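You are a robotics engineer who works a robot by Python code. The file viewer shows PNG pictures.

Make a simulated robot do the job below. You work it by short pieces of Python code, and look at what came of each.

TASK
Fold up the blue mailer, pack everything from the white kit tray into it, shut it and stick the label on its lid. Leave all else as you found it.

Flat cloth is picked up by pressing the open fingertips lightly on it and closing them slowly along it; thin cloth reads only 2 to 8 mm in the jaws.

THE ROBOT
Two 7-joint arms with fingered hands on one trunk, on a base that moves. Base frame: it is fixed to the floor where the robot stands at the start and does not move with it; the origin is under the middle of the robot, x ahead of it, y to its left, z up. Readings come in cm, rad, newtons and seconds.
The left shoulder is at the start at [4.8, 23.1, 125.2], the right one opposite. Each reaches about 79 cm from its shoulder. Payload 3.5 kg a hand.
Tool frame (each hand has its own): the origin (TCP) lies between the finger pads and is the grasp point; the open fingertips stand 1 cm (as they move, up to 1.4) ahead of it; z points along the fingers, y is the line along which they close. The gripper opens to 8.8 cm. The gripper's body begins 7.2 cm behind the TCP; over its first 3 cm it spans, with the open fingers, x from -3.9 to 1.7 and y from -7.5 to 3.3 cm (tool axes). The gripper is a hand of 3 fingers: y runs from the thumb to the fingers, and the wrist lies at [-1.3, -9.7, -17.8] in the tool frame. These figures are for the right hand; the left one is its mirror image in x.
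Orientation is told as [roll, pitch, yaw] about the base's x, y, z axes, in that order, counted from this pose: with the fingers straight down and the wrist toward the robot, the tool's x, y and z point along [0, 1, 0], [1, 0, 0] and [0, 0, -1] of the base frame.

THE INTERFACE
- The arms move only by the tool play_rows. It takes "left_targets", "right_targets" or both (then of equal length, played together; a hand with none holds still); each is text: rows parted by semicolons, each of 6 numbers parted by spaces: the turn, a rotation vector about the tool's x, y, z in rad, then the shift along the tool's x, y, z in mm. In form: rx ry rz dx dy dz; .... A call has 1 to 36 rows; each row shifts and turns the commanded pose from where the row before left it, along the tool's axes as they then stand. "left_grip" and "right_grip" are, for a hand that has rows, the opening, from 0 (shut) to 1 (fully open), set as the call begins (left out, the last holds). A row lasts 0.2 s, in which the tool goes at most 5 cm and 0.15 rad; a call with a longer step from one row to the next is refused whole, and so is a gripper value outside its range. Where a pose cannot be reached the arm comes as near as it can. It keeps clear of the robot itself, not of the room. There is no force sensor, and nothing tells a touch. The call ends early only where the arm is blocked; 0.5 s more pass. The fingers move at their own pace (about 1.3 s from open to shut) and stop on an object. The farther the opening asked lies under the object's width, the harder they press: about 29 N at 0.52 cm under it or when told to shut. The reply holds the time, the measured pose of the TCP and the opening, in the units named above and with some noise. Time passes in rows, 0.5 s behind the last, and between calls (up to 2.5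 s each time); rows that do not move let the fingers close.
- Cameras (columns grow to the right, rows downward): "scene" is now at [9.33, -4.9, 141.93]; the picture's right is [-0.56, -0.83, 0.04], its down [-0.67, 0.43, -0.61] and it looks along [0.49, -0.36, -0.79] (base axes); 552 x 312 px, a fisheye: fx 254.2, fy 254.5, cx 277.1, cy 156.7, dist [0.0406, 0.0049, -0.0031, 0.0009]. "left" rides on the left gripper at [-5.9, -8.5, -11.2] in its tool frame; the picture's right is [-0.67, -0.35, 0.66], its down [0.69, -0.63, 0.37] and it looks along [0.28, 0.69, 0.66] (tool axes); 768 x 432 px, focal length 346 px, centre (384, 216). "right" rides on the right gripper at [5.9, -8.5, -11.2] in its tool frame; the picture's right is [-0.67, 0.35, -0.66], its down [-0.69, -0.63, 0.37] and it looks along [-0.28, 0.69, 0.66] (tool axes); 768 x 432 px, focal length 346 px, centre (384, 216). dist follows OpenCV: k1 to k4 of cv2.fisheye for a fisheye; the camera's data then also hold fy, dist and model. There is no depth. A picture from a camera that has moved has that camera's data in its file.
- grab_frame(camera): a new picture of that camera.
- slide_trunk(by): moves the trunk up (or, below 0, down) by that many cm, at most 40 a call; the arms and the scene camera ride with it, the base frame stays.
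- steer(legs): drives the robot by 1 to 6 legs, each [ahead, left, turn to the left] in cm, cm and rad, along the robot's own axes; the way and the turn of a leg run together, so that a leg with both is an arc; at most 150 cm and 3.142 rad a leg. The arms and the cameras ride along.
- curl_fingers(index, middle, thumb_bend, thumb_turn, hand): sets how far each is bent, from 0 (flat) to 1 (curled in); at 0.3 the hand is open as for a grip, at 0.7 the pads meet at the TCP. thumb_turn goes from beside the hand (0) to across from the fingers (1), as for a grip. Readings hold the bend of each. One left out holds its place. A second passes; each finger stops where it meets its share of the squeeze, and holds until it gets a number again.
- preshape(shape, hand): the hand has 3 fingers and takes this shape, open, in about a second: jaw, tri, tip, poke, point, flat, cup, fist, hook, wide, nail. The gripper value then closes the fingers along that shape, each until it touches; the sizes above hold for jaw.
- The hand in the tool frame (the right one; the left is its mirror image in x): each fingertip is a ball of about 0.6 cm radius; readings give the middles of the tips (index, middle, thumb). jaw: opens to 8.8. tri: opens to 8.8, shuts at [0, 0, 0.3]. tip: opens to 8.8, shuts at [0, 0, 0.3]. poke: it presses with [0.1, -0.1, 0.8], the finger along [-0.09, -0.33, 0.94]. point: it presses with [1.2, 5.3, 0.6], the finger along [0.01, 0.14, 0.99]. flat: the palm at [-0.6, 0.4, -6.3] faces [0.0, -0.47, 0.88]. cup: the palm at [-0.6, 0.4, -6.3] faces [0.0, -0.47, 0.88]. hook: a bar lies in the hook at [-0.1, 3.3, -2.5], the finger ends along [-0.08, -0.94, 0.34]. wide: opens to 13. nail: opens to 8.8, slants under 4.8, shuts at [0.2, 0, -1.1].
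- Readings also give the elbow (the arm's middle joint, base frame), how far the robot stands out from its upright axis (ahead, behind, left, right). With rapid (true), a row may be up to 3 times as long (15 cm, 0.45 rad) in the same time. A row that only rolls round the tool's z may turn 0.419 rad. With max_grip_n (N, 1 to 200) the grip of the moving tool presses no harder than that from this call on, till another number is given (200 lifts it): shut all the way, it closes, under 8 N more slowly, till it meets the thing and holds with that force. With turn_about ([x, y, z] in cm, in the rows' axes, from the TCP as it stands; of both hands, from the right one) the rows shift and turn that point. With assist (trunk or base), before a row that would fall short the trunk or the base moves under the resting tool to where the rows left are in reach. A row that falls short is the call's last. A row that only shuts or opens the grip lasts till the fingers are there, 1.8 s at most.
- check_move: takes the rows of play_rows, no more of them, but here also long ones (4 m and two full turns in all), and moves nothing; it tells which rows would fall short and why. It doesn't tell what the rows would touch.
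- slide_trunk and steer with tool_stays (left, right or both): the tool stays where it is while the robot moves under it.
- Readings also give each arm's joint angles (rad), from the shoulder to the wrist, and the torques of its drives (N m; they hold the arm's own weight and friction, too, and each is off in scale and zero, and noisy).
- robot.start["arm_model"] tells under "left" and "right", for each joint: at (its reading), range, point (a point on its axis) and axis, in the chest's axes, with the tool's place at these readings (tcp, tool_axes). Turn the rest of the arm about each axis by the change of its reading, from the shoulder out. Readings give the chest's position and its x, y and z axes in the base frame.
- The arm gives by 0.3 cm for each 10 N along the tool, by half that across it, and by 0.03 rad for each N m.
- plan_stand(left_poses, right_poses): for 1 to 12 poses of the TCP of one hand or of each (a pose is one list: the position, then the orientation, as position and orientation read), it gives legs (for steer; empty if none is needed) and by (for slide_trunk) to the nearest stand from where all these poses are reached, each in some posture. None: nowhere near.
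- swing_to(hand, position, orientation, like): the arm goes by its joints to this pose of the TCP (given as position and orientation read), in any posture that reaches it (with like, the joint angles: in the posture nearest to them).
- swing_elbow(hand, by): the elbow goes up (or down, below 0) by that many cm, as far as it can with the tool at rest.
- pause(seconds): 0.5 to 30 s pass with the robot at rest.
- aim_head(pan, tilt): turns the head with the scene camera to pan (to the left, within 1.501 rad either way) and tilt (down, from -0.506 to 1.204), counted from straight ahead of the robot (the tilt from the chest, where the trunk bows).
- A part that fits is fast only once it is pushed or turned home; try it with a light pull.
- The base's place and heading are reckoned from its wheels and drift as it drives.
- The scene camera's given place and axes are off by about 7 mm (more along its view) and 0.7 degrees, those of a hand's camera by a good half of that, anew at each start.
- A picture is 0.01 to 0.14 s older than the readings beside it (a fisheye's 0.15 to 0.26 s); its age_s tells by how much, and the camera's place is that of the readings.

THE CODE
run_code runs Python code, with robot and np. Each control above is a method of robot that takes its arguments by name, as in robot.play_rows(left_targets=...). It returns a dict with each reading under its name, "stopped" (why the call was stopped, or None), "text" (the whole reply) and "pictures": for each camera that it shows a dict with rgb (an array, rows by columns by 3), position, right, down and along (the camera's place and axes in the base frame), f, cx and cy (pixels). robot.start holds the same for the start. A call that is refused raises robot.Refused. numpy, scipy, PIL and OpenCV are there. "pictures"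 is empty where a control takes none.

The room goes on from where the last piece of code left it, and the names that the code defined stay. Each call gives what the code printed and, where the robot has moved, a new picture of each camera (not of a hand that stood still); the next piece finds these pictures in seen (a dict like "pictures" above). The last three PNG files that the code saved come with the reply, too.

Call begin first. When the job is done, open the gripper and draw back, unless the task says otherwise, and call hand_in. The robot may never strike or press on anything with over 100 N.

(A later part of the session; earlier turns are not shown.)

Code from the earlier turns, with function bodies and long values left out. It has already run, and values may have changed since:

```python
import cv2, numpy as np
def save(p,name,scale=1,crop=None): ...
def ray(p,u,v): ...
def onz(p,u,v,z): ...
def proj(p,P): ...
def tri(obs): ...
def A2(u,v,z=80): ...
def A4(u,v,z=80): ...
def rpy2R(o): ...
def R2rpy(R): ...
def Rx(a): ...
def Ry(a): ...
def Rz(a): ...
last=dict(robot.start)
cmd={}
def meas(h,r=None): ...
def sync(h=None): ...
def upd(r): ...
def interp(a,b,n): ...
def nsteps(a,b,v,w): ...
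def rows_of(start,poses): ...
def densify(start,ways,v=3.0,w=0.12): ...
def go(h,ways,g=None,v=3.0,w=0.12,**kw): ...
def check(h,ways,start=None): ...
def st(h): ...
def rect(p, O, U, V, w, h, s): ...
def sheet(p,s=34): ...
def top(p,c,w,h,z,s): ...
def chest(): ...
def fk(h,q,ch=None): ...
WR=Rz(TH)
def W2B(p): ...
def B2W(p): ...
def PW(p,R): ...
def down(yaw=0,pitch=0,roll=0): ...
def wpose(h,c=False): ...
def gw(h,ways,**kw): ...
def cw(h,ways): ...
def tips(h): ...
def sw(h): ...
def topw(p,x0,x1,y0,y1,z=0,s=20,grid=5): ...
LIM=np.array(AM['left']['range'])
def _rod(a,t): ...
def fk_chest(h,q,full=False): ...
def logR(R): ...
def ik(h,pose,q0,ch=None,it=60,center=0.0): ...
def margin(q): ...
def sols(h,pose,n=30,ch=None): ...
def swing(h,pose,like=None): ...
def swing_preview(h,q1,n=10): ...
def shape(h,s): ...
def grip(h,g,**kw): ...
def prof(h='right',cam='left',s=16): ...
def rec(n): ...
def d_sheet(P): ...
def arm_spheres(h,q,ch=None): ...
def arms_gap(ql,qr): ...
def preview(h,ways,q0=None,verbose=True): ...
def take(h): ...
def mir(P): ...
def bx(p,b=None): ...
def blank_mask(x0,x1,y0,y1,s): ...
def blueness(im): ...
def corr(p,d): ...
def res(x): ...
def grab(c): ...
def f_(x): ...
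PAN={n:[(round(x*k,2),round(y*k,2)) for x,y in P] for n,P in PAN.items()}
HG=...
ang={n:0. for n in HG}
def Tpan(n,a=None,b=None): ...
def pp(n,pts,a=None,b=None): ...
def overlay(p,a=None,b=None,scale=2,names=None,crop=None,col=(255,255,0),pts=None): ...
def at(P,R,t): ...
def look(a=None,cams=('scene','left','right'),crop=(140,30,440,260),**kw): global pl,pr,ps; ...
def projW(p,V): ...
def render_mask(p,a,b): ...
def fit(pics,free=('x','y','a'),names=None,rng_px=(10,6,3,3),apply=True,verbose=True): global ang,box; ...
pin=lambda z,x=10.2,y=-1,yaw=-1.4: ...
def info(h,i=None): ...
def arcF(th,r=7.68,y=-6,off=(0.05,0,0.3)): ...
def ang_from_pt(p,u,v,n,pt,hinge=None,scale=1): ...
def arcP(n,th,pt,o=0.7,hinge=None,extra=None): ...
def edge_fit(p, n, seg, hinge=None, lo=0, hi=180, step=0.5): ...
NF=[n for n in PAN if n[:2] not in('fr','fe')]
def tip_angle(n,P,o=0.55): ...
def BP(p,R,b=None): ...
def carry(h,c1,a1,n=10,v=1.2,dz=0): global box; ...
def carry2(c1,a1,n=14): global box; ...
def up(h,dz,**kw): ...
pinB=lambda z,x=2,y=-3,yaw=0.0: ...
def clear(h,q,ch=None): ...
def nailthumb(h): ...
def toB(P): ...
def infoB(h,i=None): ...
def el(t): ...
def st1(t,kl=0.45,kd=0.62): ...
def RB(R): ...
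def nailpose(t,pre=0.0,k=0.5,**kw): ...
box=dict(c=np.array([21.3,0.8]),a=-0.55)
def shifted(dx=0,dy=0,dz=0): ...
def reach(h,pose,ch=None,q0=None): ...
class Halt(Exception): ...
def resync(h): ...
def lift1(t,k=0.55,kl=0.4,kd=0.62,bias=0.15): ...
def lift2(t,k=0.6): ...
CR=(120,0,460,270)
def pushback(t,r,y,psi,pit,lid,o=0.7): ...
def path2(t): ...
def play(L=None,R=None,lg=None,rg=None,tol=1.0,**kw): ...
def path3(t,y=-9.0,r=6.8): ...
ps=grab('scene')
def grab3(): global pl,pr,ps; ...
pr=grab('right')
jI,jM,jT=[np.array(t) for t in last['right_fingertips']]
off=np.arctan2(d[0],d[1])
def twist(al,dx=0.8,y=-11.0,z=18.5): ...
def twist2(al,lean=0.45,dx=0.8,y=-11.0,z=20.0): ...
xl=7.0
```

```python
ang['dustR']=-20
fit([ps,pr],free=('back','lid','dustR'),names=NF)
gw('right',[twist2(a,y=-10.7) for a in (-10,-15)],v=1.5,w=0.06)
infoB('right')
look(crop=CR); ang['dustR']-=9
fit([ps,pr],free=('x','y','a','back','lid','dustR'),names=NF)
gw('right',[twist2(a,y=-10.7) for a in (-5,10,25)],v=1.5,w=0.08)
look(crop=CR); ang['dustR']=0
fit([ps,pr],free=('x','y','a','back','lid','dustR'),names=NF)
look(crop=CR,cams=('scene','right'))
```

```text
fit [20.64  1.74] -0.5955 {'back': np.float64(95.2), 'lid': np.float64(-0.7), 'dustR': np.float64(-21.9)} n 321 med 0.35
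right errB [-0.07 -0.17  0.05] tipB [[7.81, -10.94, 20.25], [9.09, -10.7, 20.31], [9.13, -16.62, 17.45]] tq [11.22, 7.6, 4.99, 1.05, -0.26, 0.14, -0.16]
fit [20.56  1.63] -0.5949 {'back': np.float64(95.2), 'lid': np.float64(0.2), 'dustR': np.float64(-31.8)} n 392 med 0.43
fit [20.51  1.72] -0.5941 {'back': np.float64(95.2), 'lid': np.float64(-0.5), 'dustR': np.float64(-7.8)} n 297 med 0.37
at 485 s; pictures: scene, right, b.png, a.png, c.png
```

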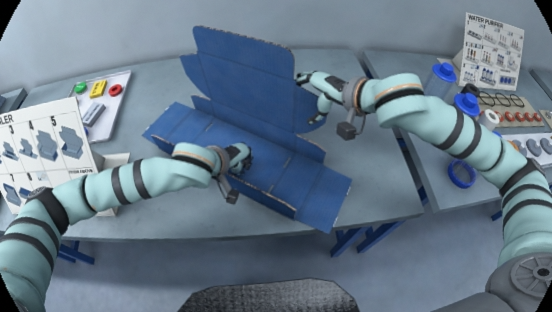

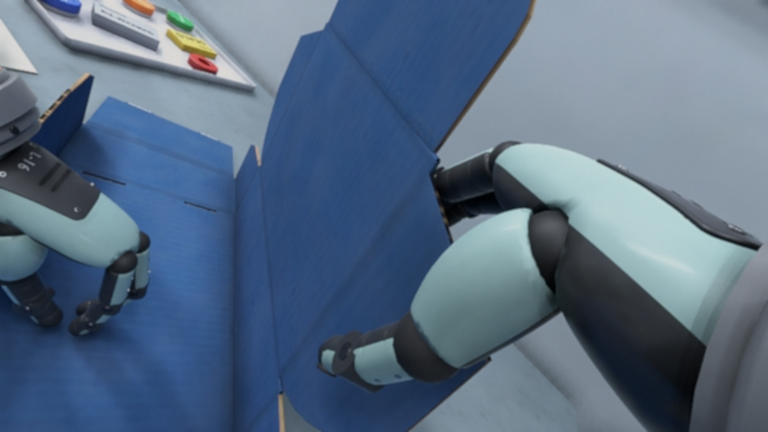

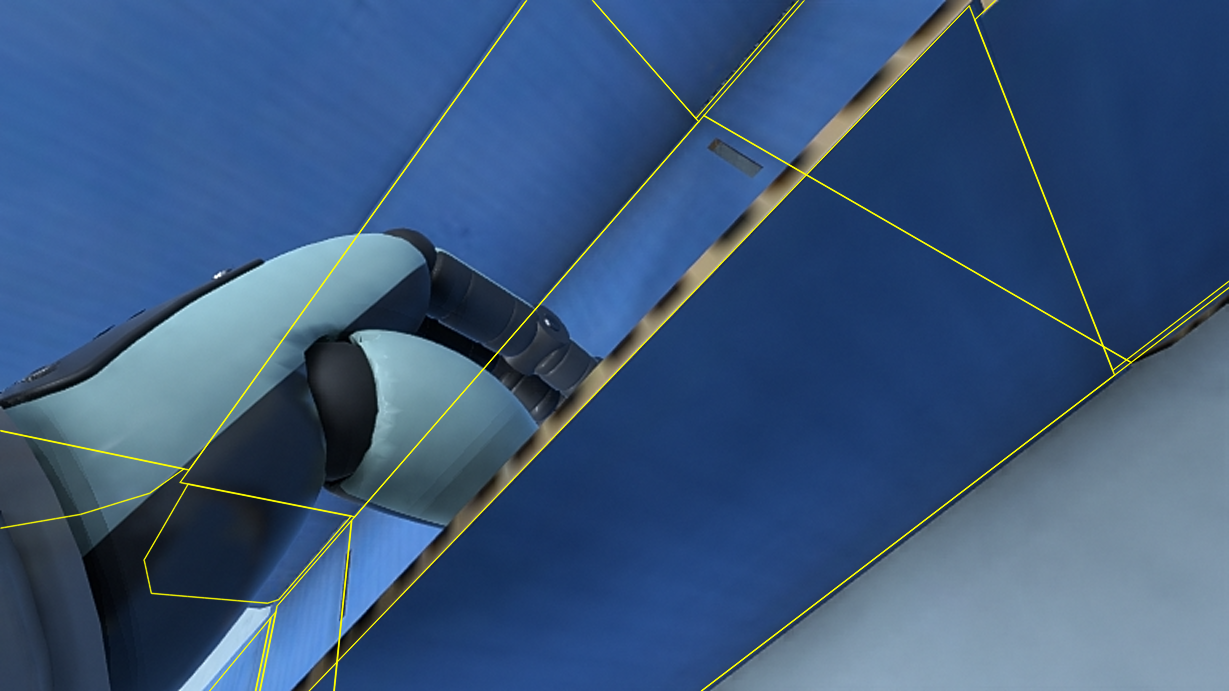

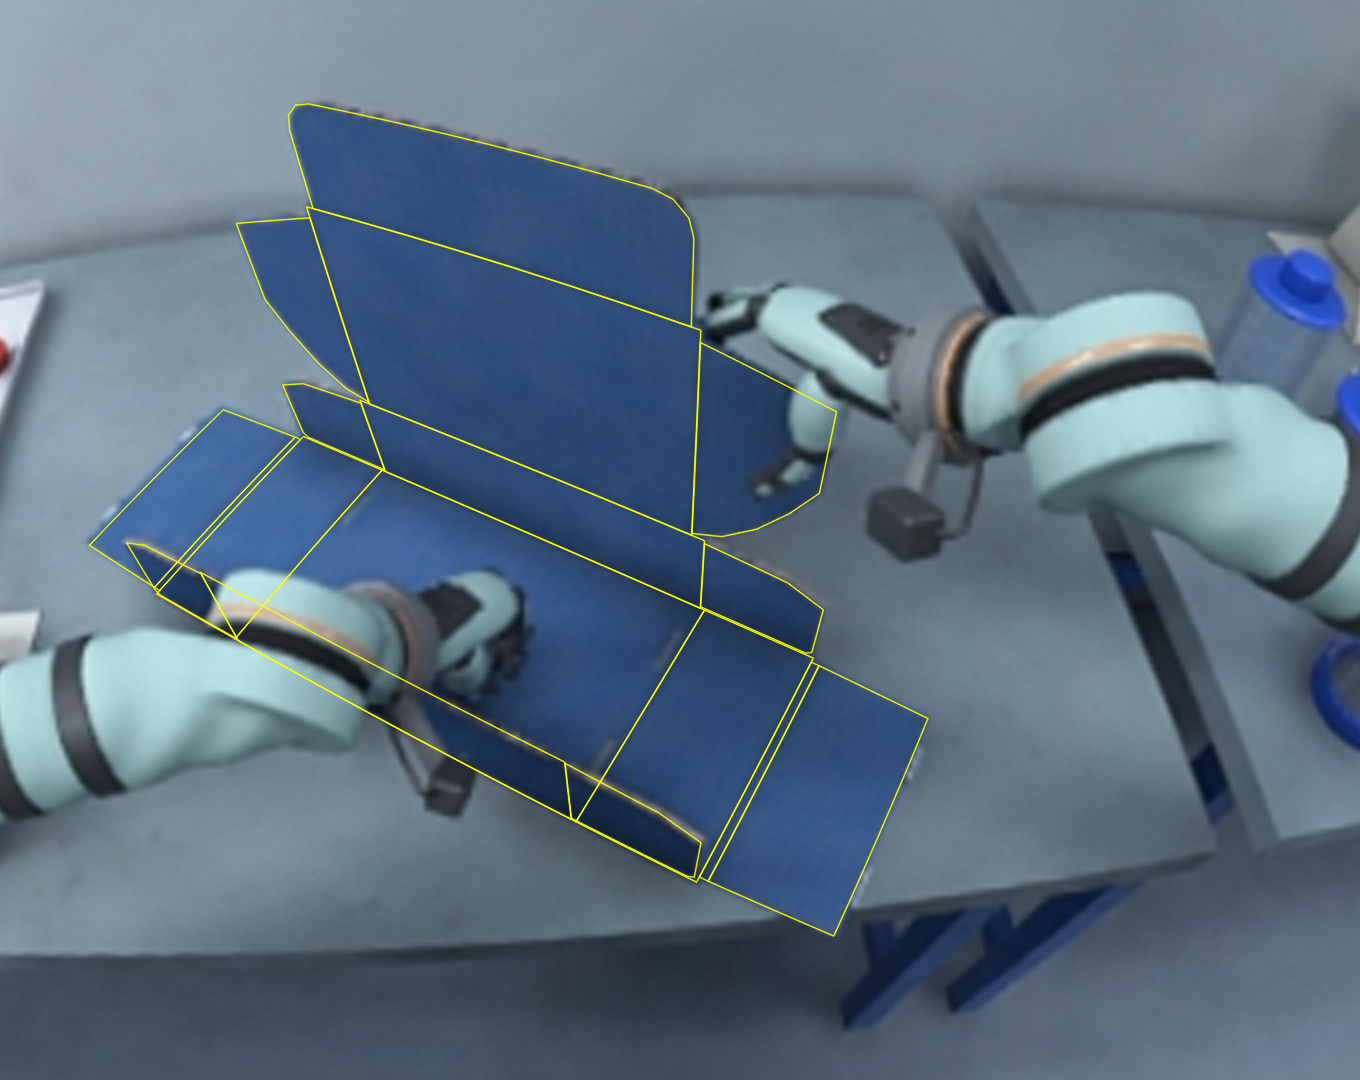

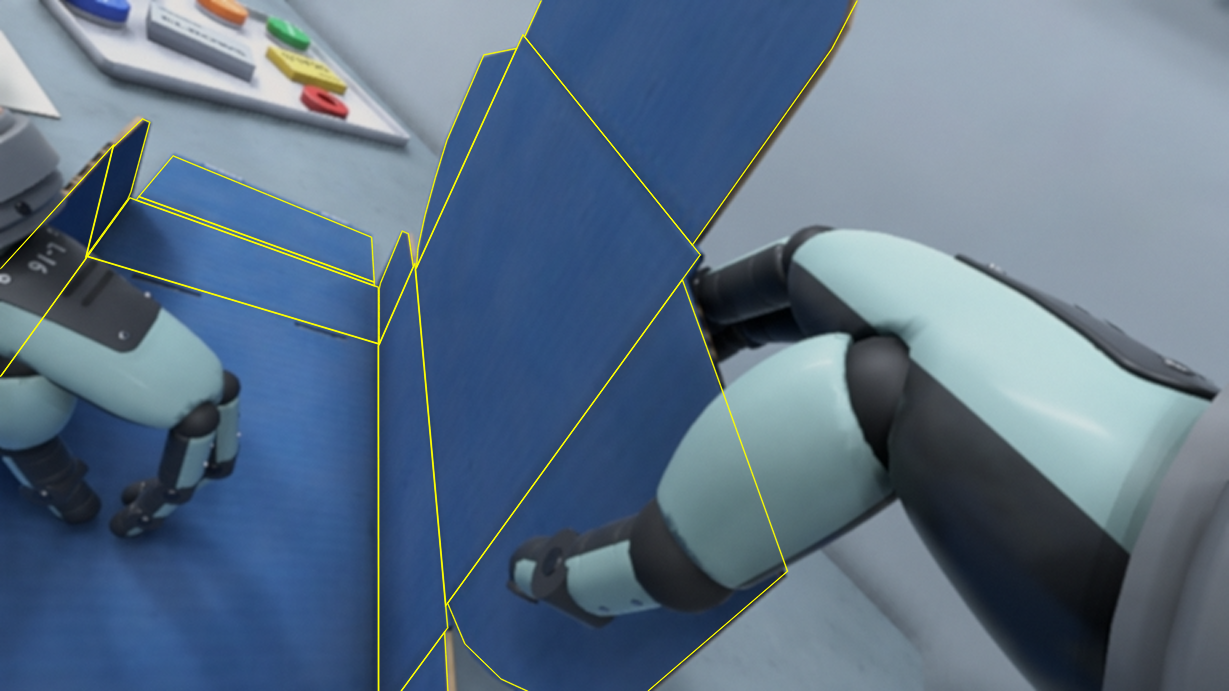

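```python
jT=np.array(last['right_fingertips'][2]); print(jT)
def thp(x,al=60,y=-13.2,z=18.8,lean=0.5): return at(bx([x,y,z]),RB(Rx(lean)@down(np.radians(90-al)-off)),jT)
preview('right',[thp(5),thp(11)])
gw('right',[thp(4.5),thp(6)],v=1.5,w=0.08); infoB('right')
gw('right',[thp(10.8)],v=1.2); infoB('right')
look(crop=CR); ang['back']=80
fit([ps,pr],free=('back','lid','dustR'),names=NF)
gw('right',[thp(5.5)],v=1.2); infoB('right')
look(crop=CR); ang['back']=91;ang['lid']=0
fit([ps,pr],free=('x','y','a','back','lid','dustR'),names=NF)
look(crop=CR,cams=('scene','right'))
```

```text
[-0.01 -3.35  0.27]
right preview {'sheet': 42.5, 'table': 16.5, 'jars': 6.9, 'wall': 43.9} gap 14.1 ikerr 0.0 margin 0.28 q [ 0.86  0.87 -0.6   2.04  0.97 -1.48  1.79]
right errB [-0.19 -0.21 -0.15] tipB [[11.51, -10.38, 20.24], [12.18, -11.56, 19.66], [5.81, -13.41, 18.65]] tq [11.88, 4.67, 4.51, 2.06, -0.42, 0.22, 0.02]
right errB [-0.18  0.    0.  ] tipB [[16.31, -10.16, 20.39], [16.99, -11.34, 19.81], [10.56, -13.16, 18.78]] tq [11.47, 5.95, 5.07, 2.53, -0.43, 0.15, 0.1]
fit [20.51  1.72] -0.5941 {'back': np.float64(82.5), 'lid': np.float64(0.8), 'dustR': np.float64(-4.8)} n 243 med 0.36
right errB [-0.22 -0.16 -0.05] tipB [[10.98, -10.33, 20.34], [11.65, -11.52, 19.76], [5.22, -13.31, 18.73]] tq [11.52, 5.43, 4.72, 2.04, -0.33, 0.25, 0.04]
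fit [20.61  1.68] -0.5957 {'back': np.float64(87.7), 'lid': np.float64(-1.9), 'dustR': np.float64(-7.9)} n 263 med 0.21
at 490 s; pictures: scene, right, b.png, a.png, c.png
```

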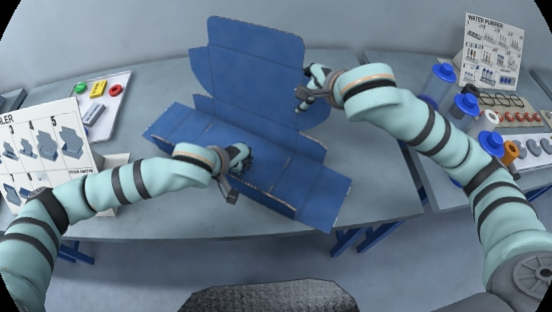

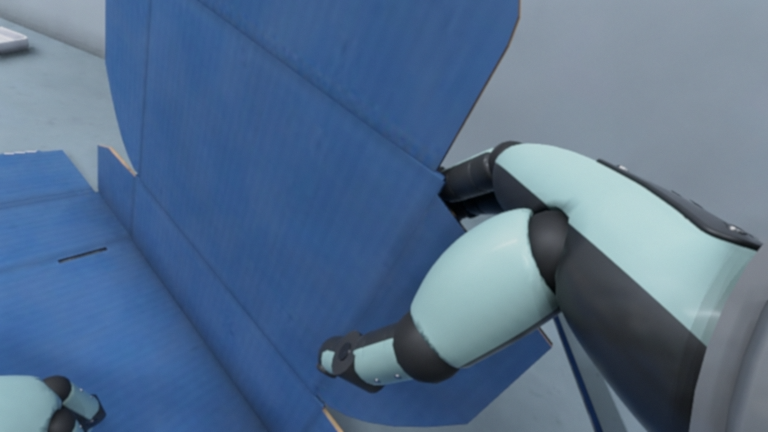

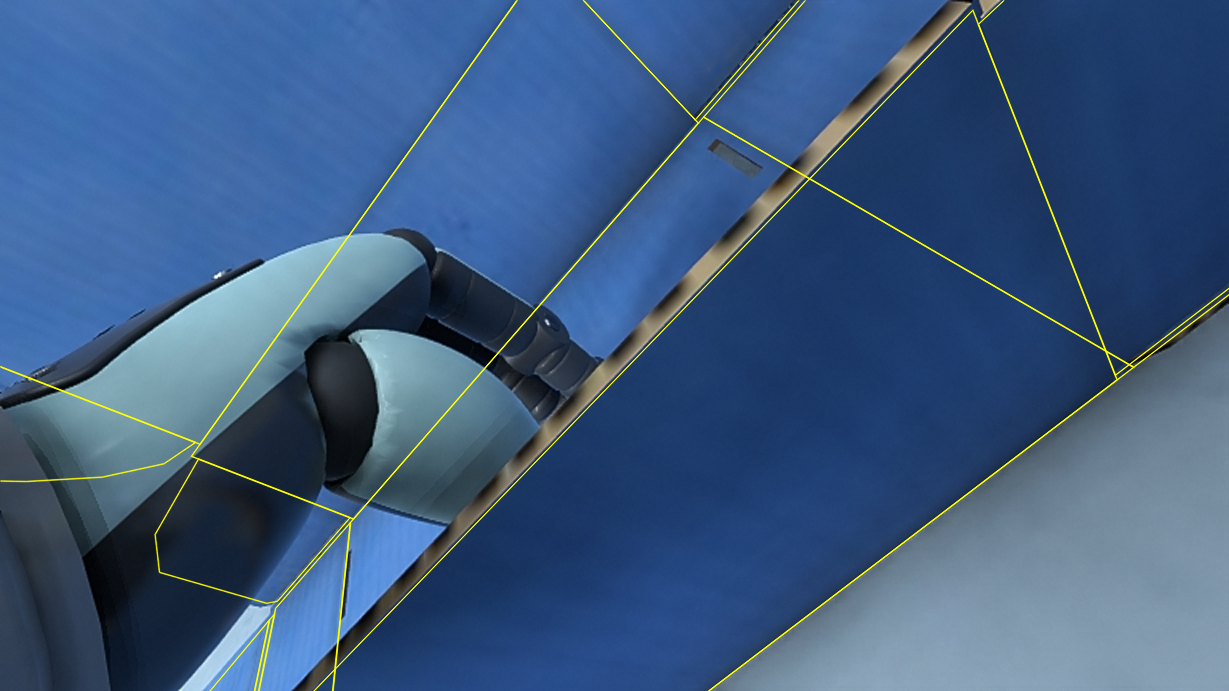

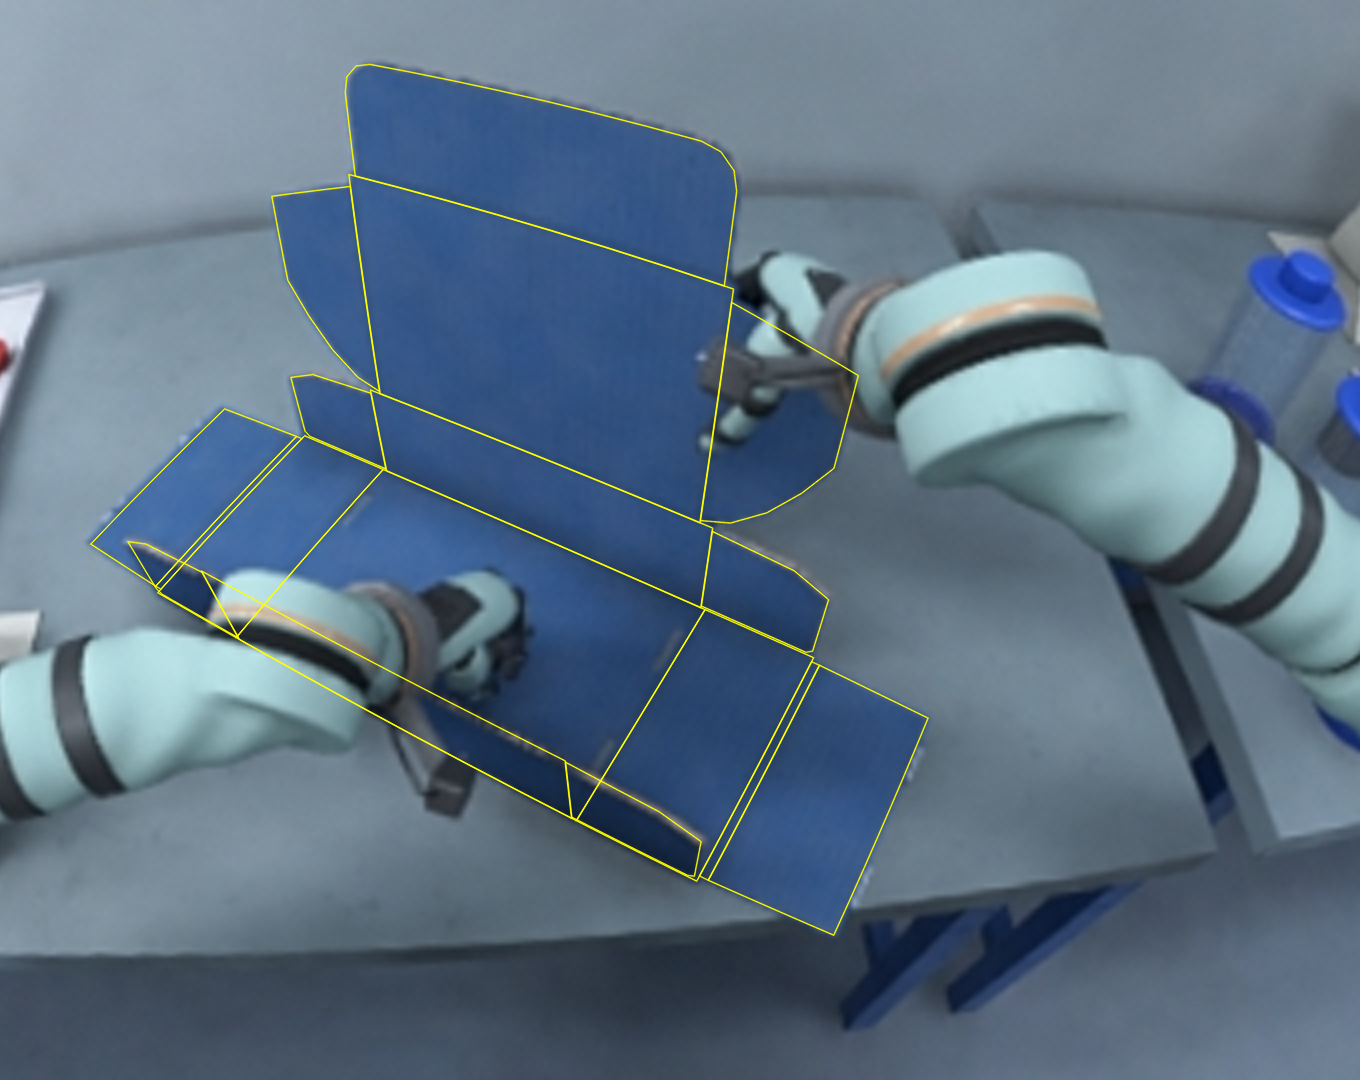

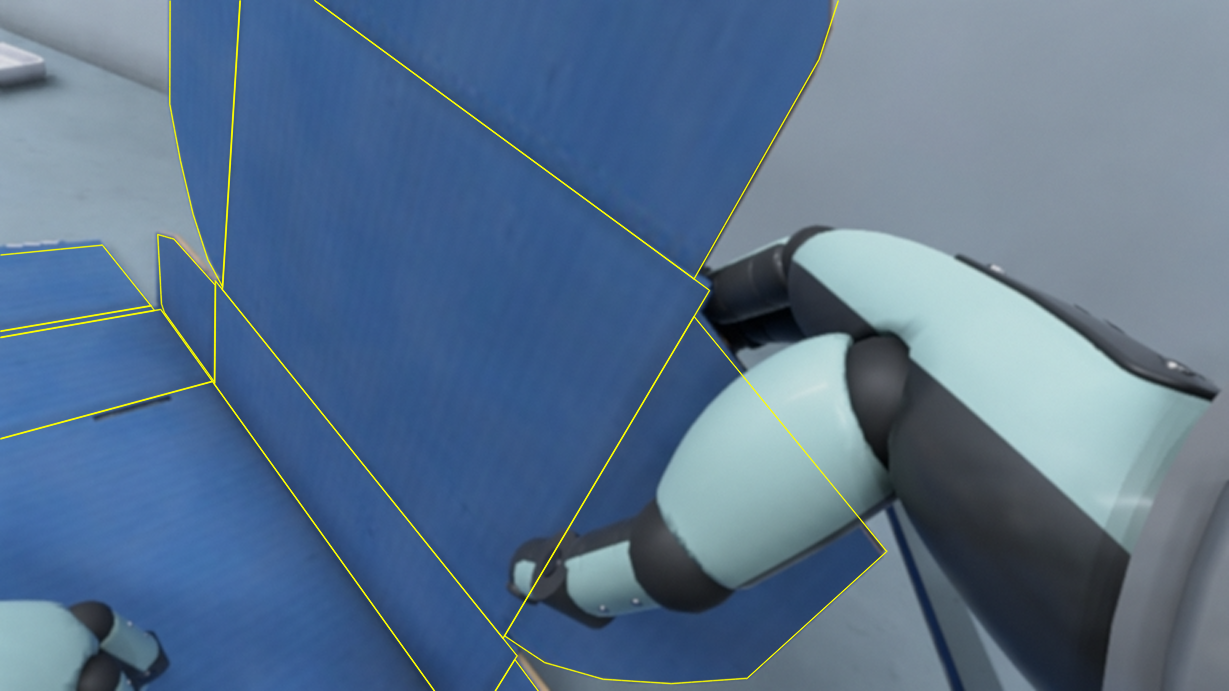

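```python
p,R=wpose('right',1)
gw('right',[(p+bx([1.2,0,0])-bx([0,0,0]),R),(p+bx([1.2,0,0])-bx([0,0,0])-R[:,2]*10,R)],v=2.5)
infoB('left')
up('left',2,v=1.0); 
p,R=wpose('left',1); pb=toB(p[None])[0]
gw('left',[BP([pb[0],pb[1],10],down(0,-0.06)),BP([-8.5,-3.5,10],down(0,0))],v=2.5)
grip('left',0.35)
gw('left',[BP([-8.55,-3.5,5.2],down(0,0))],v=1.5)
grip('left',0.0,max_grip_n=12); infoB('left'); print(last['left_opening'] if 'left_opening' in last else [k for k in last if k.startswith('left')])
carry('left',(15.6,0.5),box['a'],n=6)
look(crop=CR)
fit([ps,pr],free=('x','y','a','back','lid'),names=NF)
look(crop=CR)
```

```text
left errB [0.05 0.13 0.7 ] tipB [[-2.31, -4.99, 1.23], [-2.26, -3.6, 1.23], [-4.03, -4.36, 1.1]] tq [5.42, 1.73, -0.22, 1.14, 0.78, -0.15, 0.08]
left errB [ 0.06 -0.01  0.07] tipB [[-8.22, -4.13, 4.85], [-8.03, -2.64, 4.97], [-9.29, -3.48, 5.02]] tq [8.97, 2.56, 5.97, 2.18, -0.26, 0.1, 0.09]
['left_position', 'left_orientation', 'left_gripper_width', 'left_shape', 'left_bend', 'left_fingertips', 'left_joint angles', 'left_joint torques', 'left_elbow', "left joints allow a turn about the tool's z of", 'left hand out of reach, approached as far as the arm can']
fit [15.16 -0.65] -0.6994 {'back': np.float64(87.2), 'lid': np.float64(-1.6)} n 296 med 0.3
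at 499 s; pictures: scene, right, left, a.png, b.png, c.png
```

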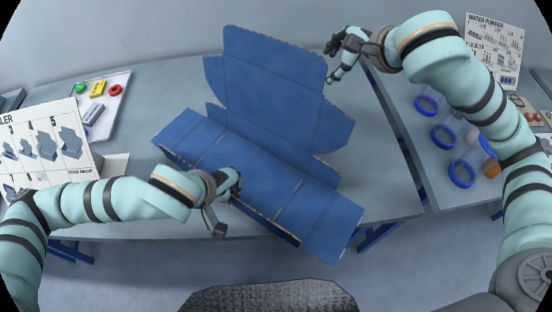

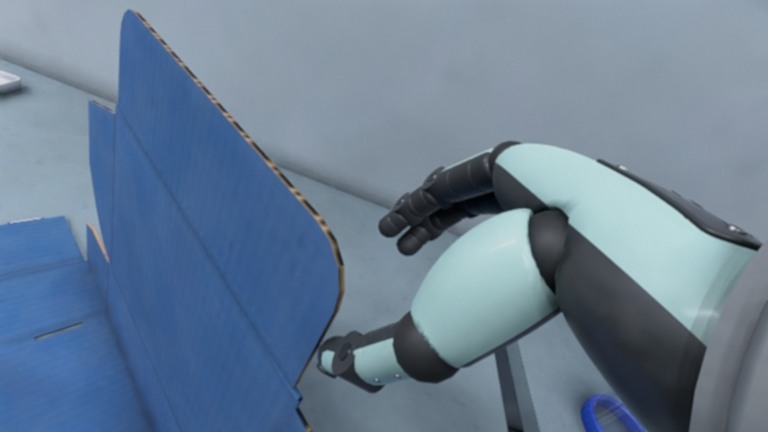

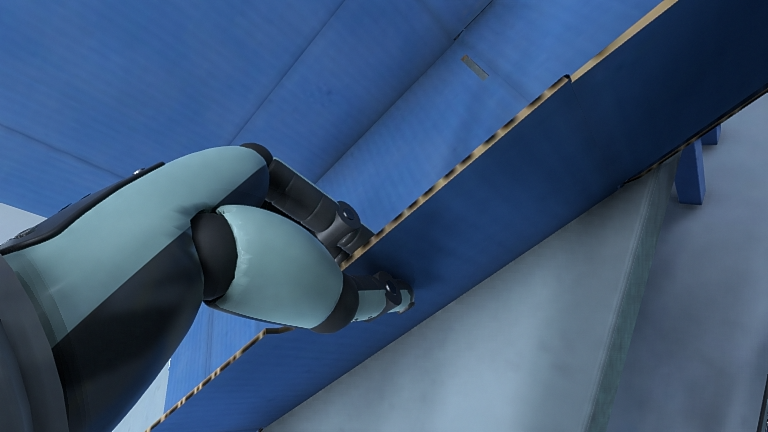

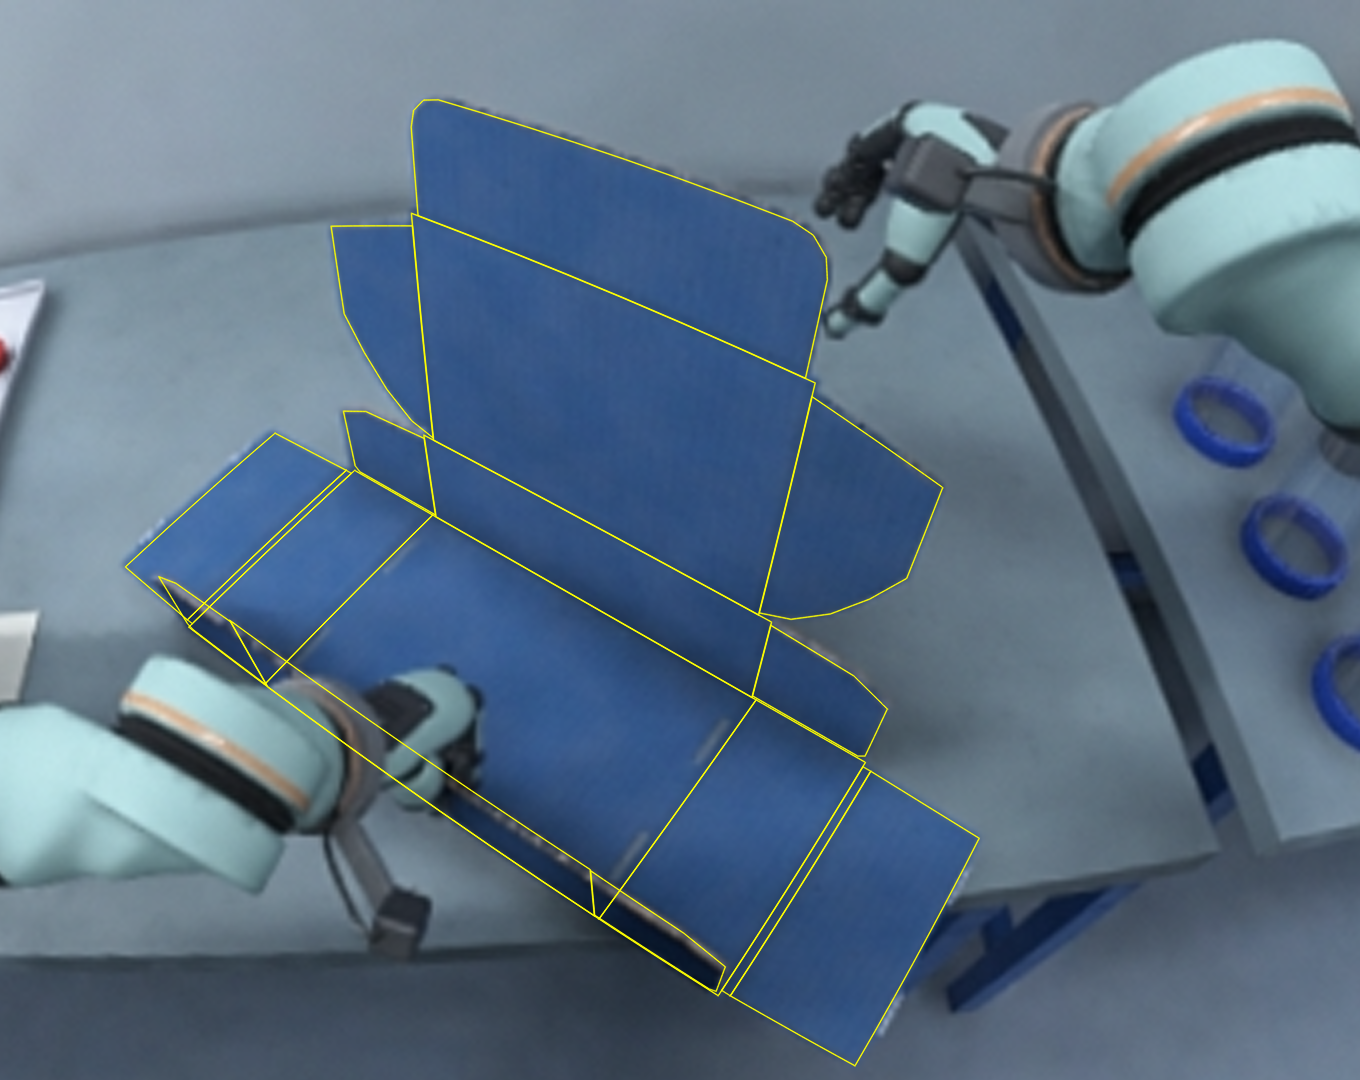

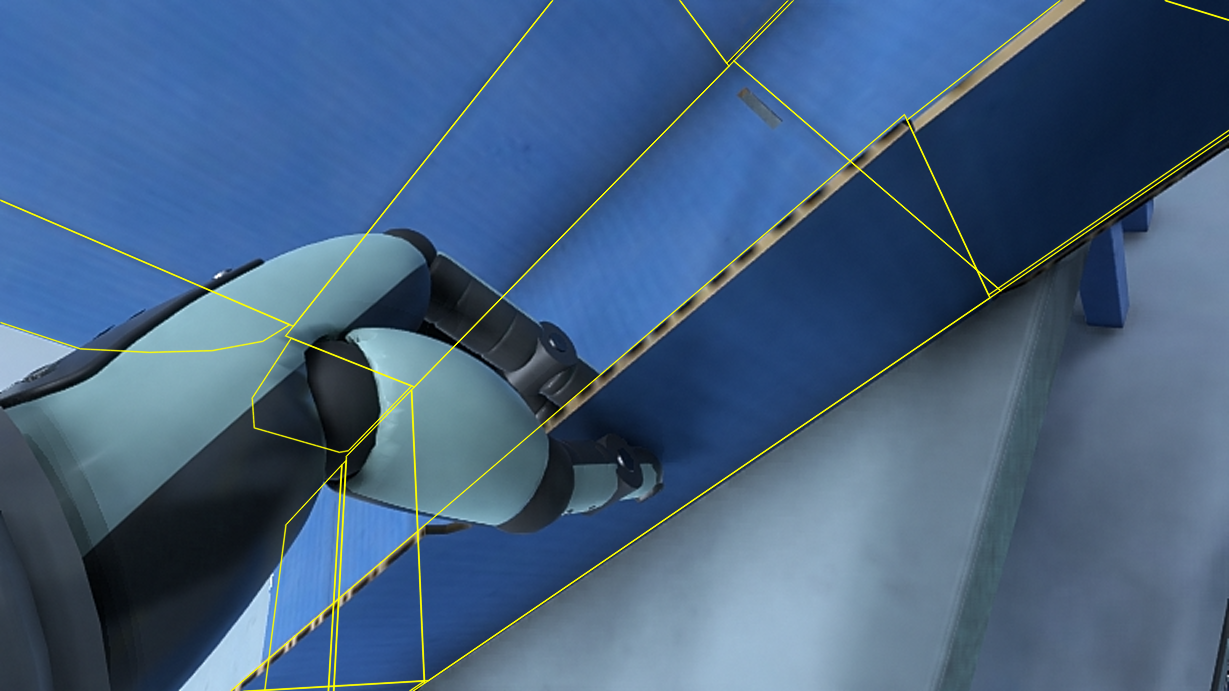

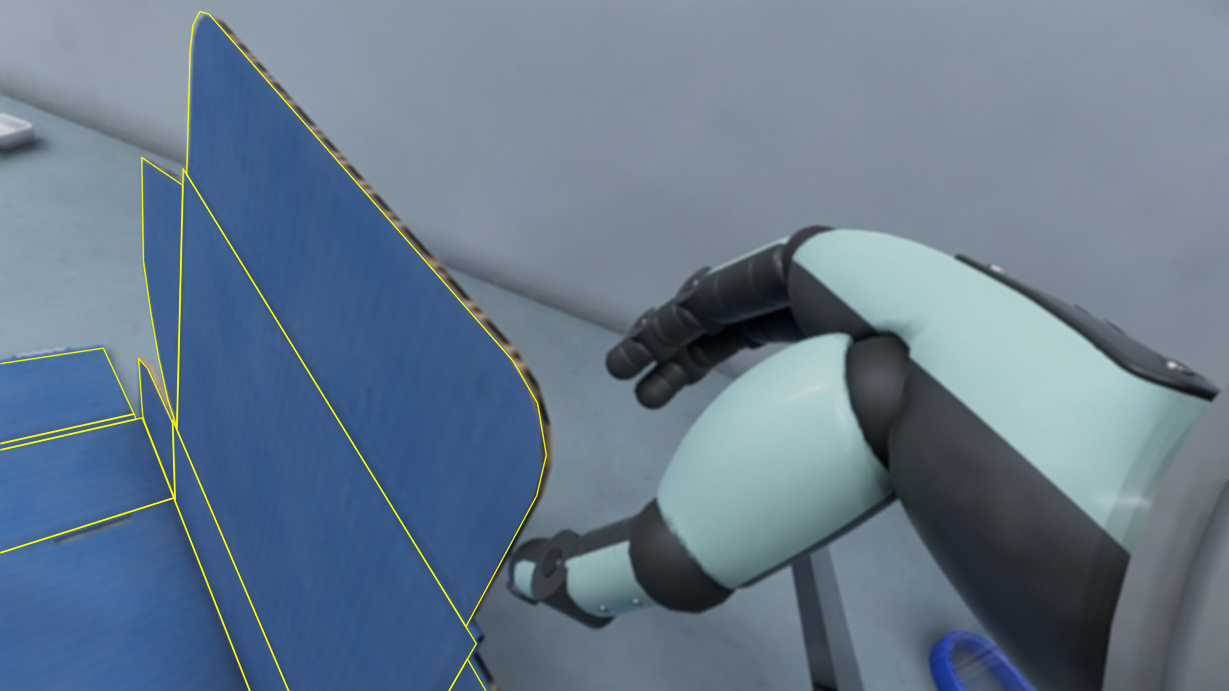

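```python
grip('left',0.3,max_grip_n=200)
up('left',5,v=2)
gw('left',[BP([-2.2,3,10],down(0,-0.1))],g=0.05,v=2.5)
gw('left',[BP([-2.2,3,3],down(0,-0.1))],v=2.5)
gw('left',[BP([-2.2,3,1.4],down(0,-0.1)),BP([-2.2,3,0.7],down(0,-0.1))],v=0.6); infoB('left'); sw('left'); sw('right')
look(crop=CR,cams=())
fit([ps,pr],free=('x','y','a','back','lid'),names=NF)
```

```text
left errB [-0.07 -0.15  0.56] tipB [[-1.45, 2.42, 0.98], [-1.41, 3.71, 0.95], [-2.99, 2.93, 1.03]] tq [4.96, 2.41, 0.08, -0.38, 0.24, -0.43, -0.03]
left W [15.26  3.    1.26] rpy [ 0.002 -0.099 -0.698] err [-0.15 -0.07  0.56] ang 0.003 w 0.4 bend [0.68, 0.68, 0.68, 1.0] q [ 0.85  0.78 -1.08  1.95  0.83 -1.08  0.98]
right W [ 18.69 -17.57  28.48] rpy [ 0.455 -0.214 -0.192] err [-0.45  0.08 -0.05] ang 0.005 w 5.45 bend [0.45, 0.46, 0.46, 0.99] q [ 0.96  1.03 -0.47  2.31  1.33 -1.79  2.03]
fit [15.36 -0.42] -0.7081 {'back': np.float64(87.2), 'lid': np.float64(-1.3)} n 285 med 0.3
at 506 s; pictures: scene, left
```

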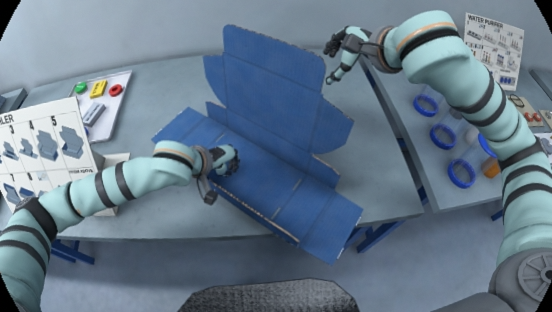

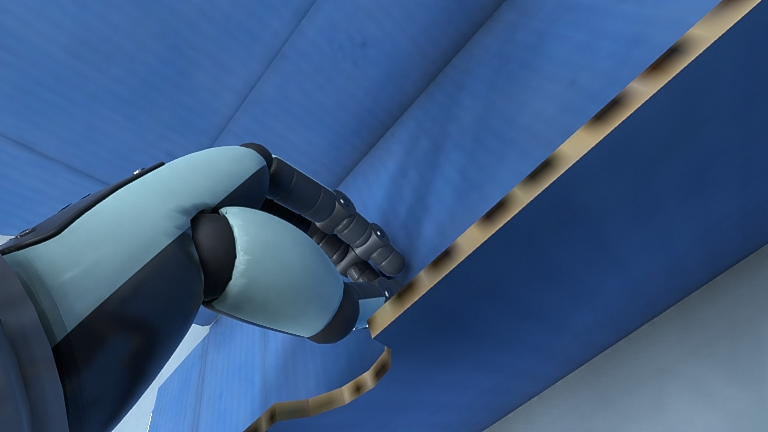

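```python
def earP(s,f,th,r=5.5,o=1.4,z=4.5,pit=-0.6,dyaw=0):
    t=np.radians(th); H=np.array([f*8.47,s*12.8]); d=np.array([-f*np.sin(t),s*np.cos(t)]); n=np.array([f*np.cos(t),s*np.sin(t)])
    P=H+r*d+o*n
    return BP([P[0],P[1],z],down(-s*np.pi/2+dyaw,pit))
R90=down(np.pi/2,-0.6)
W1=[BP([12,-27,24],down(1.1,-0.5)),BP([12,-25,9],R90),earP(-1,1,-15)]
q=preview('right',W1)
print(cw('right',W1+[earP(-1,1,t) for t in (0,30,60,90,135)]))
for nm,P in (('b135',earP(-1,1,135)),('f-15',earP(-1,-1,-15)),('f45',earP(-1,-1,45)),('f135',earP(-1,-1,135))):
    print(nm,P[0].round(1),reach('right',P,q0=q))
```

```text
right preview {'sheet': 51.6, 'table': 13.3, 'jars': 8.6, 'wall': 52.7} gap 23.9 ikerr 6.37 margin 0.02 q [-1.13  2.55  0.46  2.18 -0.95 -0.85  2.98]
right hand would fall short: row 1, 2 (row 1: joint 4 at its end (1 is at the shoulder); short by 9.7 cm and 0.367 rad; another posture of the arm reaches the last pose; with assist the robot looks for a place from which the rows are in reach)
right fingertips at the last pose, as now bent (base frame): [[66.6, -43.2, 86.0], [67.8, -43.8, 86.1], [64.7, -48.4, 82.3]]
b135 [ 11.7 -10.3   4.5] ('err 10.98 m 0.02', array([-1.13,  2.55,  0.65,  2.26, -0.83, -0.72,  2.86]), {'sheet': 49.5, 'table': 16.9, 'jars': 19.9, 'wall': 60.8})
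f-15 [-4.7 -6.6  4.5] ('err 12.28 m 0.02', array([-1.13,  2.55,  0.51,  2.49, -0.86, -0.86,  2.8 ]), {'sheet': 49.9, 'table': 16.9, 'jars': 21.1, 'wall': 69.9})
f45 [ -0.4 -10.2   4.5] ('err 9.73 m 0.02', array([-1.13,  2.55,  0.49,  2.49, -0.78, -0.93,  2.76]), {'sheet': 50.6, 'table': 16.5, 'jars': 20.9, 'wall': 69.1})
f135 [ 6.2 -5.6  4.5] ('err 12.66 m 0.02', array([-1.13,  2.55,  0.68,  2.41, -0.65, -0.77,  2.69]), {'sheet': 47.6, 'table': 18.4, 'jars': 22.0, 'wall': 64.9})
at 506 s; pictures: scene
```

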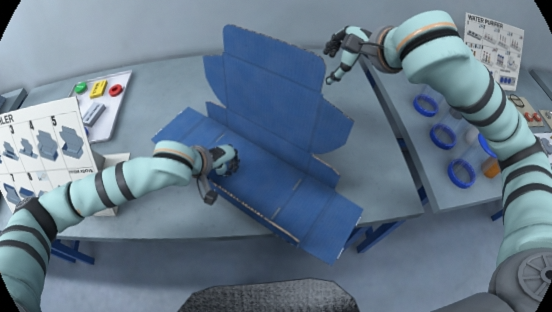

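```python
print(LIM)
for h in('left','right'):
    P,Q,pts,ax=fk(h,last[h+'_joint angles']); print(h,B2W(pts).round(1).tolist())
print(chest())
def chs(dX=0,dY=0,dz=0,da=0):
    c,A=chest(); o=np.array(last['base position'] if 'base position' in last else [0,0,0],float)
    o=np.r_[o[:2],0]
    return (o+Rz(da)@(c-o)+WR@np.array([dX,dY,dz]),Rz(da)@A)
print([k for k in last if 'base' in k or 'trunk' in k],[last[k] for k in last if 'base' in k or 'trunk' in k])
keyR={'b-15':earP(-1,1,-15),'b135':earP(-1,1,135),'f-15':earP(-1,-1,-15),'lift0':at(bx([-3,-25.5,-1.2]),RB(down(np.pi/2,-1.1)),[0,-5,0.1]),'pinch':BP([0,-13,4],down(np.pi/2,0)),'roll':BP([0,-12,12],down(np.pi/2,-0.7))}
for k,P in keyR.items():
    print(k,[(o[0].round(2).tolist(),round(o[1],2),o[2].round(0).tolist()) for o in sols('right',PW(*P),n=14)[:3]])
```

```text
[[-1.152  2.967]
 [-0.401  2.566]
 [-2.566  2.566]
 [ 0.035  2.513]
 [-2.862  2.862]
 [-2.862  2.862]
 [-3.002  3.002]]
left [[-26.0, 14.6, 35.8], [-24.5, 21.1, 36.3], [-19.0, 26.7, 31.7], [-4.6, 37.6, 20.5], [0.7, 29.8, 18.7], [7.2, 11.4, 18.2], [10.0, 9.0, 14.1]]
right [[-25.9, -20.0, 35.9], [-24.2, -26.5, 36.5], [-18.9, -33.4, 33.9], [-4.3, -48.1, 29.0], [0.4, -40.8, 33.1], [4.4, -23.8, 41.6], [8.7, -22.7, 38.5]]
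(array([ 24.08, -50.2 , 116.22]), array([[ 0.954, -0.274,  0.119],
       [ 0.272,  0.962,  0.034],
       [-0.124,  0.   ,  0.992]]))
['trunk travel left (down, up)'] [[-23.9, 21.5]]
b-15 [([0.13, 1.0, -0.46, 2.02, 1.66, -0.34, -0.67], np.float64(0.5), [-22.0, -51.0, 19.0]), ([0.35, 1.23, -0.81, 2.03, -0.12, 0.03, 1.08], np.float64(0.49), [-18.0, -54.0, 25.0]), ([0.37, 1.24, -0.84, 2.03, 0.58, 0.03, 0.39], np.float64(0.48), [-18.0, -54.0, 25.0])]
b135 [([0.29, 0.79, -0.68, 2.09, 0.68, -0.45, 0.26], np.float64(0.42), [-18.0, -46.0, 14.0]), ([1.06, 1.1, -1.66, 2.11, 2.15, 0.64, -1.29], np.float64(0.4), [-5.0, -48.0, 29.0]), ([0.06, 0.35, -0.29, 2.08, -2.47, 0.89, 2.33], np.float64(0.39), [-25.0, -36.0, 7.0])]
f-15 [([-0.3, 0.55, -0.67, 2.44, 0.46, -0.6, -0.01], np.float64(0.07), [-36.0, -41.0, 11.0]), ([0.75, 0.98, -1.76, 2.47, 1.98, 1.12, -1.88], np.float64(0.04), [-9.0, -48.0, 21.0])]
lift0 [([-0.3, 0.84, -0.59, 2.03, -0.06, 0.68, 0.09], np.float64(0.48), [-34.0, -48.0, 16.0]), ([-0.02, 1.07, -0.99, 2.04, 0.5, 0.85, -0.47], np.float64(0.47), [-27.0, -52.0, 19.0]), ([-0.5, 0.17, -0.05, 2.02, 2.39, -1.11, -1.62], np.float64(0.47), [-42.0, -31.0, 10.0])]
pinch [([0.81, 0.91, -1.07, 2.24, 1.0, -1.24, 0.96], np.float64(0.27), [-6.0, -46.0, 22.0]), ([1.1, 1.0, -1.41, 2.25, -2.81, 1.04, -2.54], np.float64(0.05), [-2.0, -46.0, 29.0])]
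roll [([-0.03, 0.28, -0.23, 2.36, -2.57, 1.04, 2.37], np.float64(0.15), [-28.0, -34.0, 7.0]), ([0.15, 0.75, -0.52, 2.37, 0.7, -0.62, 0.3], np.float64(0.14), [-22.0, -46.0, 13.0]), ([0.31, 0.96, -0.73, 2.38, 0.27, -0.51, 0.81], np.float64(0.13), [-18.0, -50.0, 18.0])]
at 506 s; pictures: none, as the robot has not moved
```

```python
def chs(dX=0,dY=0,dz=0):
    c,A=chest(); return (c+WR@np.array([dX,dY,dz]),A)
keyR['up']=at(bx([-3,-13.9,13]),RB(down(np.pi/2,-0.3)),[0,-5,0.1])
keyR['pre']=BP([12,-27,20],down(1.3,-0.6))
q0=np.array([0.3,0.8,-0.7,2.0,0.7,-0.5,0.3])
for d in ((0,0,0),(0,0,8),(0,0,12),(-5,0,8),(-8,0,4),(-5,5,8)):
    ch=chs(*d); out=[]
    for k,P in keyR.items():
        q,ep,er,_=ik('right',PW(*P),q0,ch,it=80,center=0.03); out.append('%s %.2f/%.2f'%(k,ep,margin(q)))
    q,ep,er,_=ik('left',cmd['left'],last['left_joint angles'],ch,it=80)
    print(d,out,'L',round(ep,2),q.round(2),clear('left',q,ch))
```

```text
(0, 0, 0) ['b-15 0.00/0.48', 'b135 0.00/0.42', 'f-15 0.00/0.07', 'lift0 0.00/0.48', 'pinch 0.00/0.28', 'roll 0.00/0.14', 'up 0.00/0.10', 'pre 0.00/0.03'] L 0.01 [ 0.84  0.77 -1.09  1.92  0.82 -1.06  0.97] {'sheet': np.float64(10.2), 'table': np.float64(5.6), 'jars': np.float64(56.4), 'wall': np.float64(52.8)}
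(0, 0, 8) ['b-15 0.00/0.73', 'b135 0.00/0.67', 'f-15 0.00/0.35', 'lift0 0.00/0.82', 'pinch 0.00/0.47', 'roll 0.00/0.36', 'up 0.00/0.23', 'pre 0.00/0.15'] L 0.0 [ 0.74  0.67 -1.14  1.71  0.64 -0.85  0.87] {'sheet': np.float64(12.6), 'table': np.float64(5.6), 'jars': np.float64(56.4), 'wall': np.float64(52.8)}
(0, 0, 12) ['b-15 0.00/0.88', 'b135 0.00/0.81', 'f-15 0.00/0.50', 'lift0 0.00/1.02', 'pinch 0.00/0.58', 'roll 0.00/0.49', 'up 0.00/0.32', 'pre 0.00/0.24'] L 0.0 [ 0.71  0.62 -1.16  1.57  0.55 -0.73  0.83] {'sheet': np.float64(13.7), 'table': np.float64(5.6), 'jars': np.float64(56.4), 'wall': np.float64(52.8)}
(-5, 0, 8) ['b-15 0.00/0.89', 'b135 0.00/0.82', 'f-15 0.00/0.42', 'lift0 0.00/0.89', 'pinch 0.00/0.63', 'roll 0.00/0.50', 'up 0.00/0.39', 'pre 0.00/0.27'] L 0.0 [ 0.85  0.63 -1.16  1.51  0.76 -0.74  0.74] {'sheet': np.float64(14.2), 'table': np.float64(5.6), 'jars': np.float64(56.4), 'wall': np.float64(52.8)}
(-8, 0, 4) ['b-15 0.00/0.87', 'b135 0.00/0.80', 'f-15 0.00/0.34', 'lift0 0.00/0.77', 'pinch 0.00/0.64', 'roll 0.00/0.48', 'up 0.00/0.42', 'pre 0.00/0.30'] L 0.0 [ 0.96  0.65 -1.15  1.5   0.92 -0.78  0.69] {'sheet': np.float64(14.2), 'table': np.float64(5.6), 'jars': np.float64(56.4), 'wall': np.float64(52.8)}
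(-5, 5, 8) ['b-15 0.00/0.95', 'b135 0.00/0.82', 'f-15 0.00/0.40', 'lift0 0.00/0.94', 'pinch 0.00/0.60', 'roll 0.00/0.50', 'up 0.00/0.35', 'pre 0.00/0.38'] L 0.0 [ 0.88  0.49 -1.16  1.44  0.72 -0.81  0.8 ] {'sheet': np.float64(13.4), 'table': np.float64(5.6), 'jars': np.float64(56.4), 'wall': np.float64(52.8)}
at 506 s; pictures: none, as the robot has not moved
```

```python
up('left',1.8,v=1)
r=upd(robot.slide_trunk(by=13,tool_stays='both')); print(r['stopped']); resync('left'); sync('right'); sw('left'); sw('right')
gw('left',[BP([-2.2,3,2.2],down(0,-0.1))],v=1)
gw('left',[BP([-2.2,3,1.4],down(0,-0.1)),BP([-2.2,3,0.7],down(0,-0.1))],v=0.6); infoB('left')
W1=[BP([12,-27,24],down(1.1,-0.5)),BP([12,-25,9],R90),earP(-1,1,-15)]
q=preview('right',W1)
print(cw('right',W1+[earP(-1,1,t) for t in (0,30,60,90,135)]))
```

```text
None
left W [15.51  2.97  2.45] rpy [ 0.002 -0.098 -0.7  ] err [0.01 0.03 0.05] ang 0.0 w 0.44 bend [0.68, 0.68, 0.67, 1.0] q [ 0.71  0.58 -1.22  1.48  0.63 -0.68  0.8 ]
right W [ 19.01 -17.66  28.33] rpy [ 0.454 -0.213 -0.192] err [0. 0. 0.] ang 0.0 w 5.45 bend [0.45, 0.46, 0.46, 0.99] q [ 0.61  0.87 -0.63  2.14  0.83 -1.42  1.8 ]
left errB [-0.07 -0.21  0.75] tipB [[-1.45, 2.36, 1.17], [-1.41, 3.65, 1.14], [-2.99, 2.77, 1.18]] tq [6.44, 2.55, 0.56, 0.19, -0.14, -0.49, -0.01]
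right preview {'sheet': 51.5, 'table': 6.5, 'jars': 9.4, 'wall': 52.9} gap 22.4 ikerr 0.02 margin 0.13 q [ 0.26  0.83 -0.84  1.46 -0.4   0.36  0.92]
every row is in reach
right fingertips at the last pose, as now bent (base frame): [[66.6, -43.1, 86.2], [67.8, -43.7, 86.2], [64.7, -48.3, 82.4]]
at 512 s; pictures: scene
```

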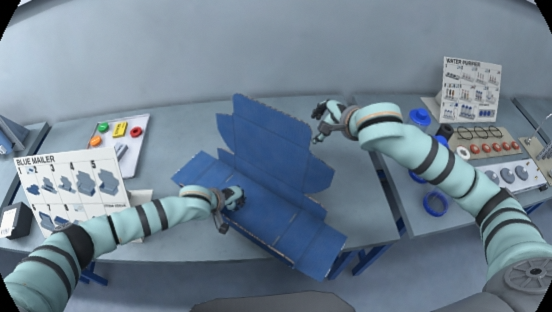

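```python
gw('right',W1[:2],g=0.03,v=3.5)
gw('right',W1[2:],v=1.5); infoB('right')
CR=(150,70,400,300)
look(crop=CR,cams=())
fit([ps,pr],free=('x','y','a','back','lid','front'))
look(crop=CR,cams=('scene','right'))
```

```text
right errB [-0.11  0.1   0.18] tipB [[10.62, -16.9, 4.86], [12.13, -16.91, 4.86], [11.09, -18.16, 3.93]] tq [7.6, 7.14, 3.71, 3.43, 0.09, 0.41, 0.09]
fit [15.45 -0.33] -0.7089 {'back': np.float64(86.2), 'lid': np.float64(-0.4), 'front': np.float64(87.3)} n 372 med 0.31
at 518 s; pictures: scene, right, a.png, c.png
```

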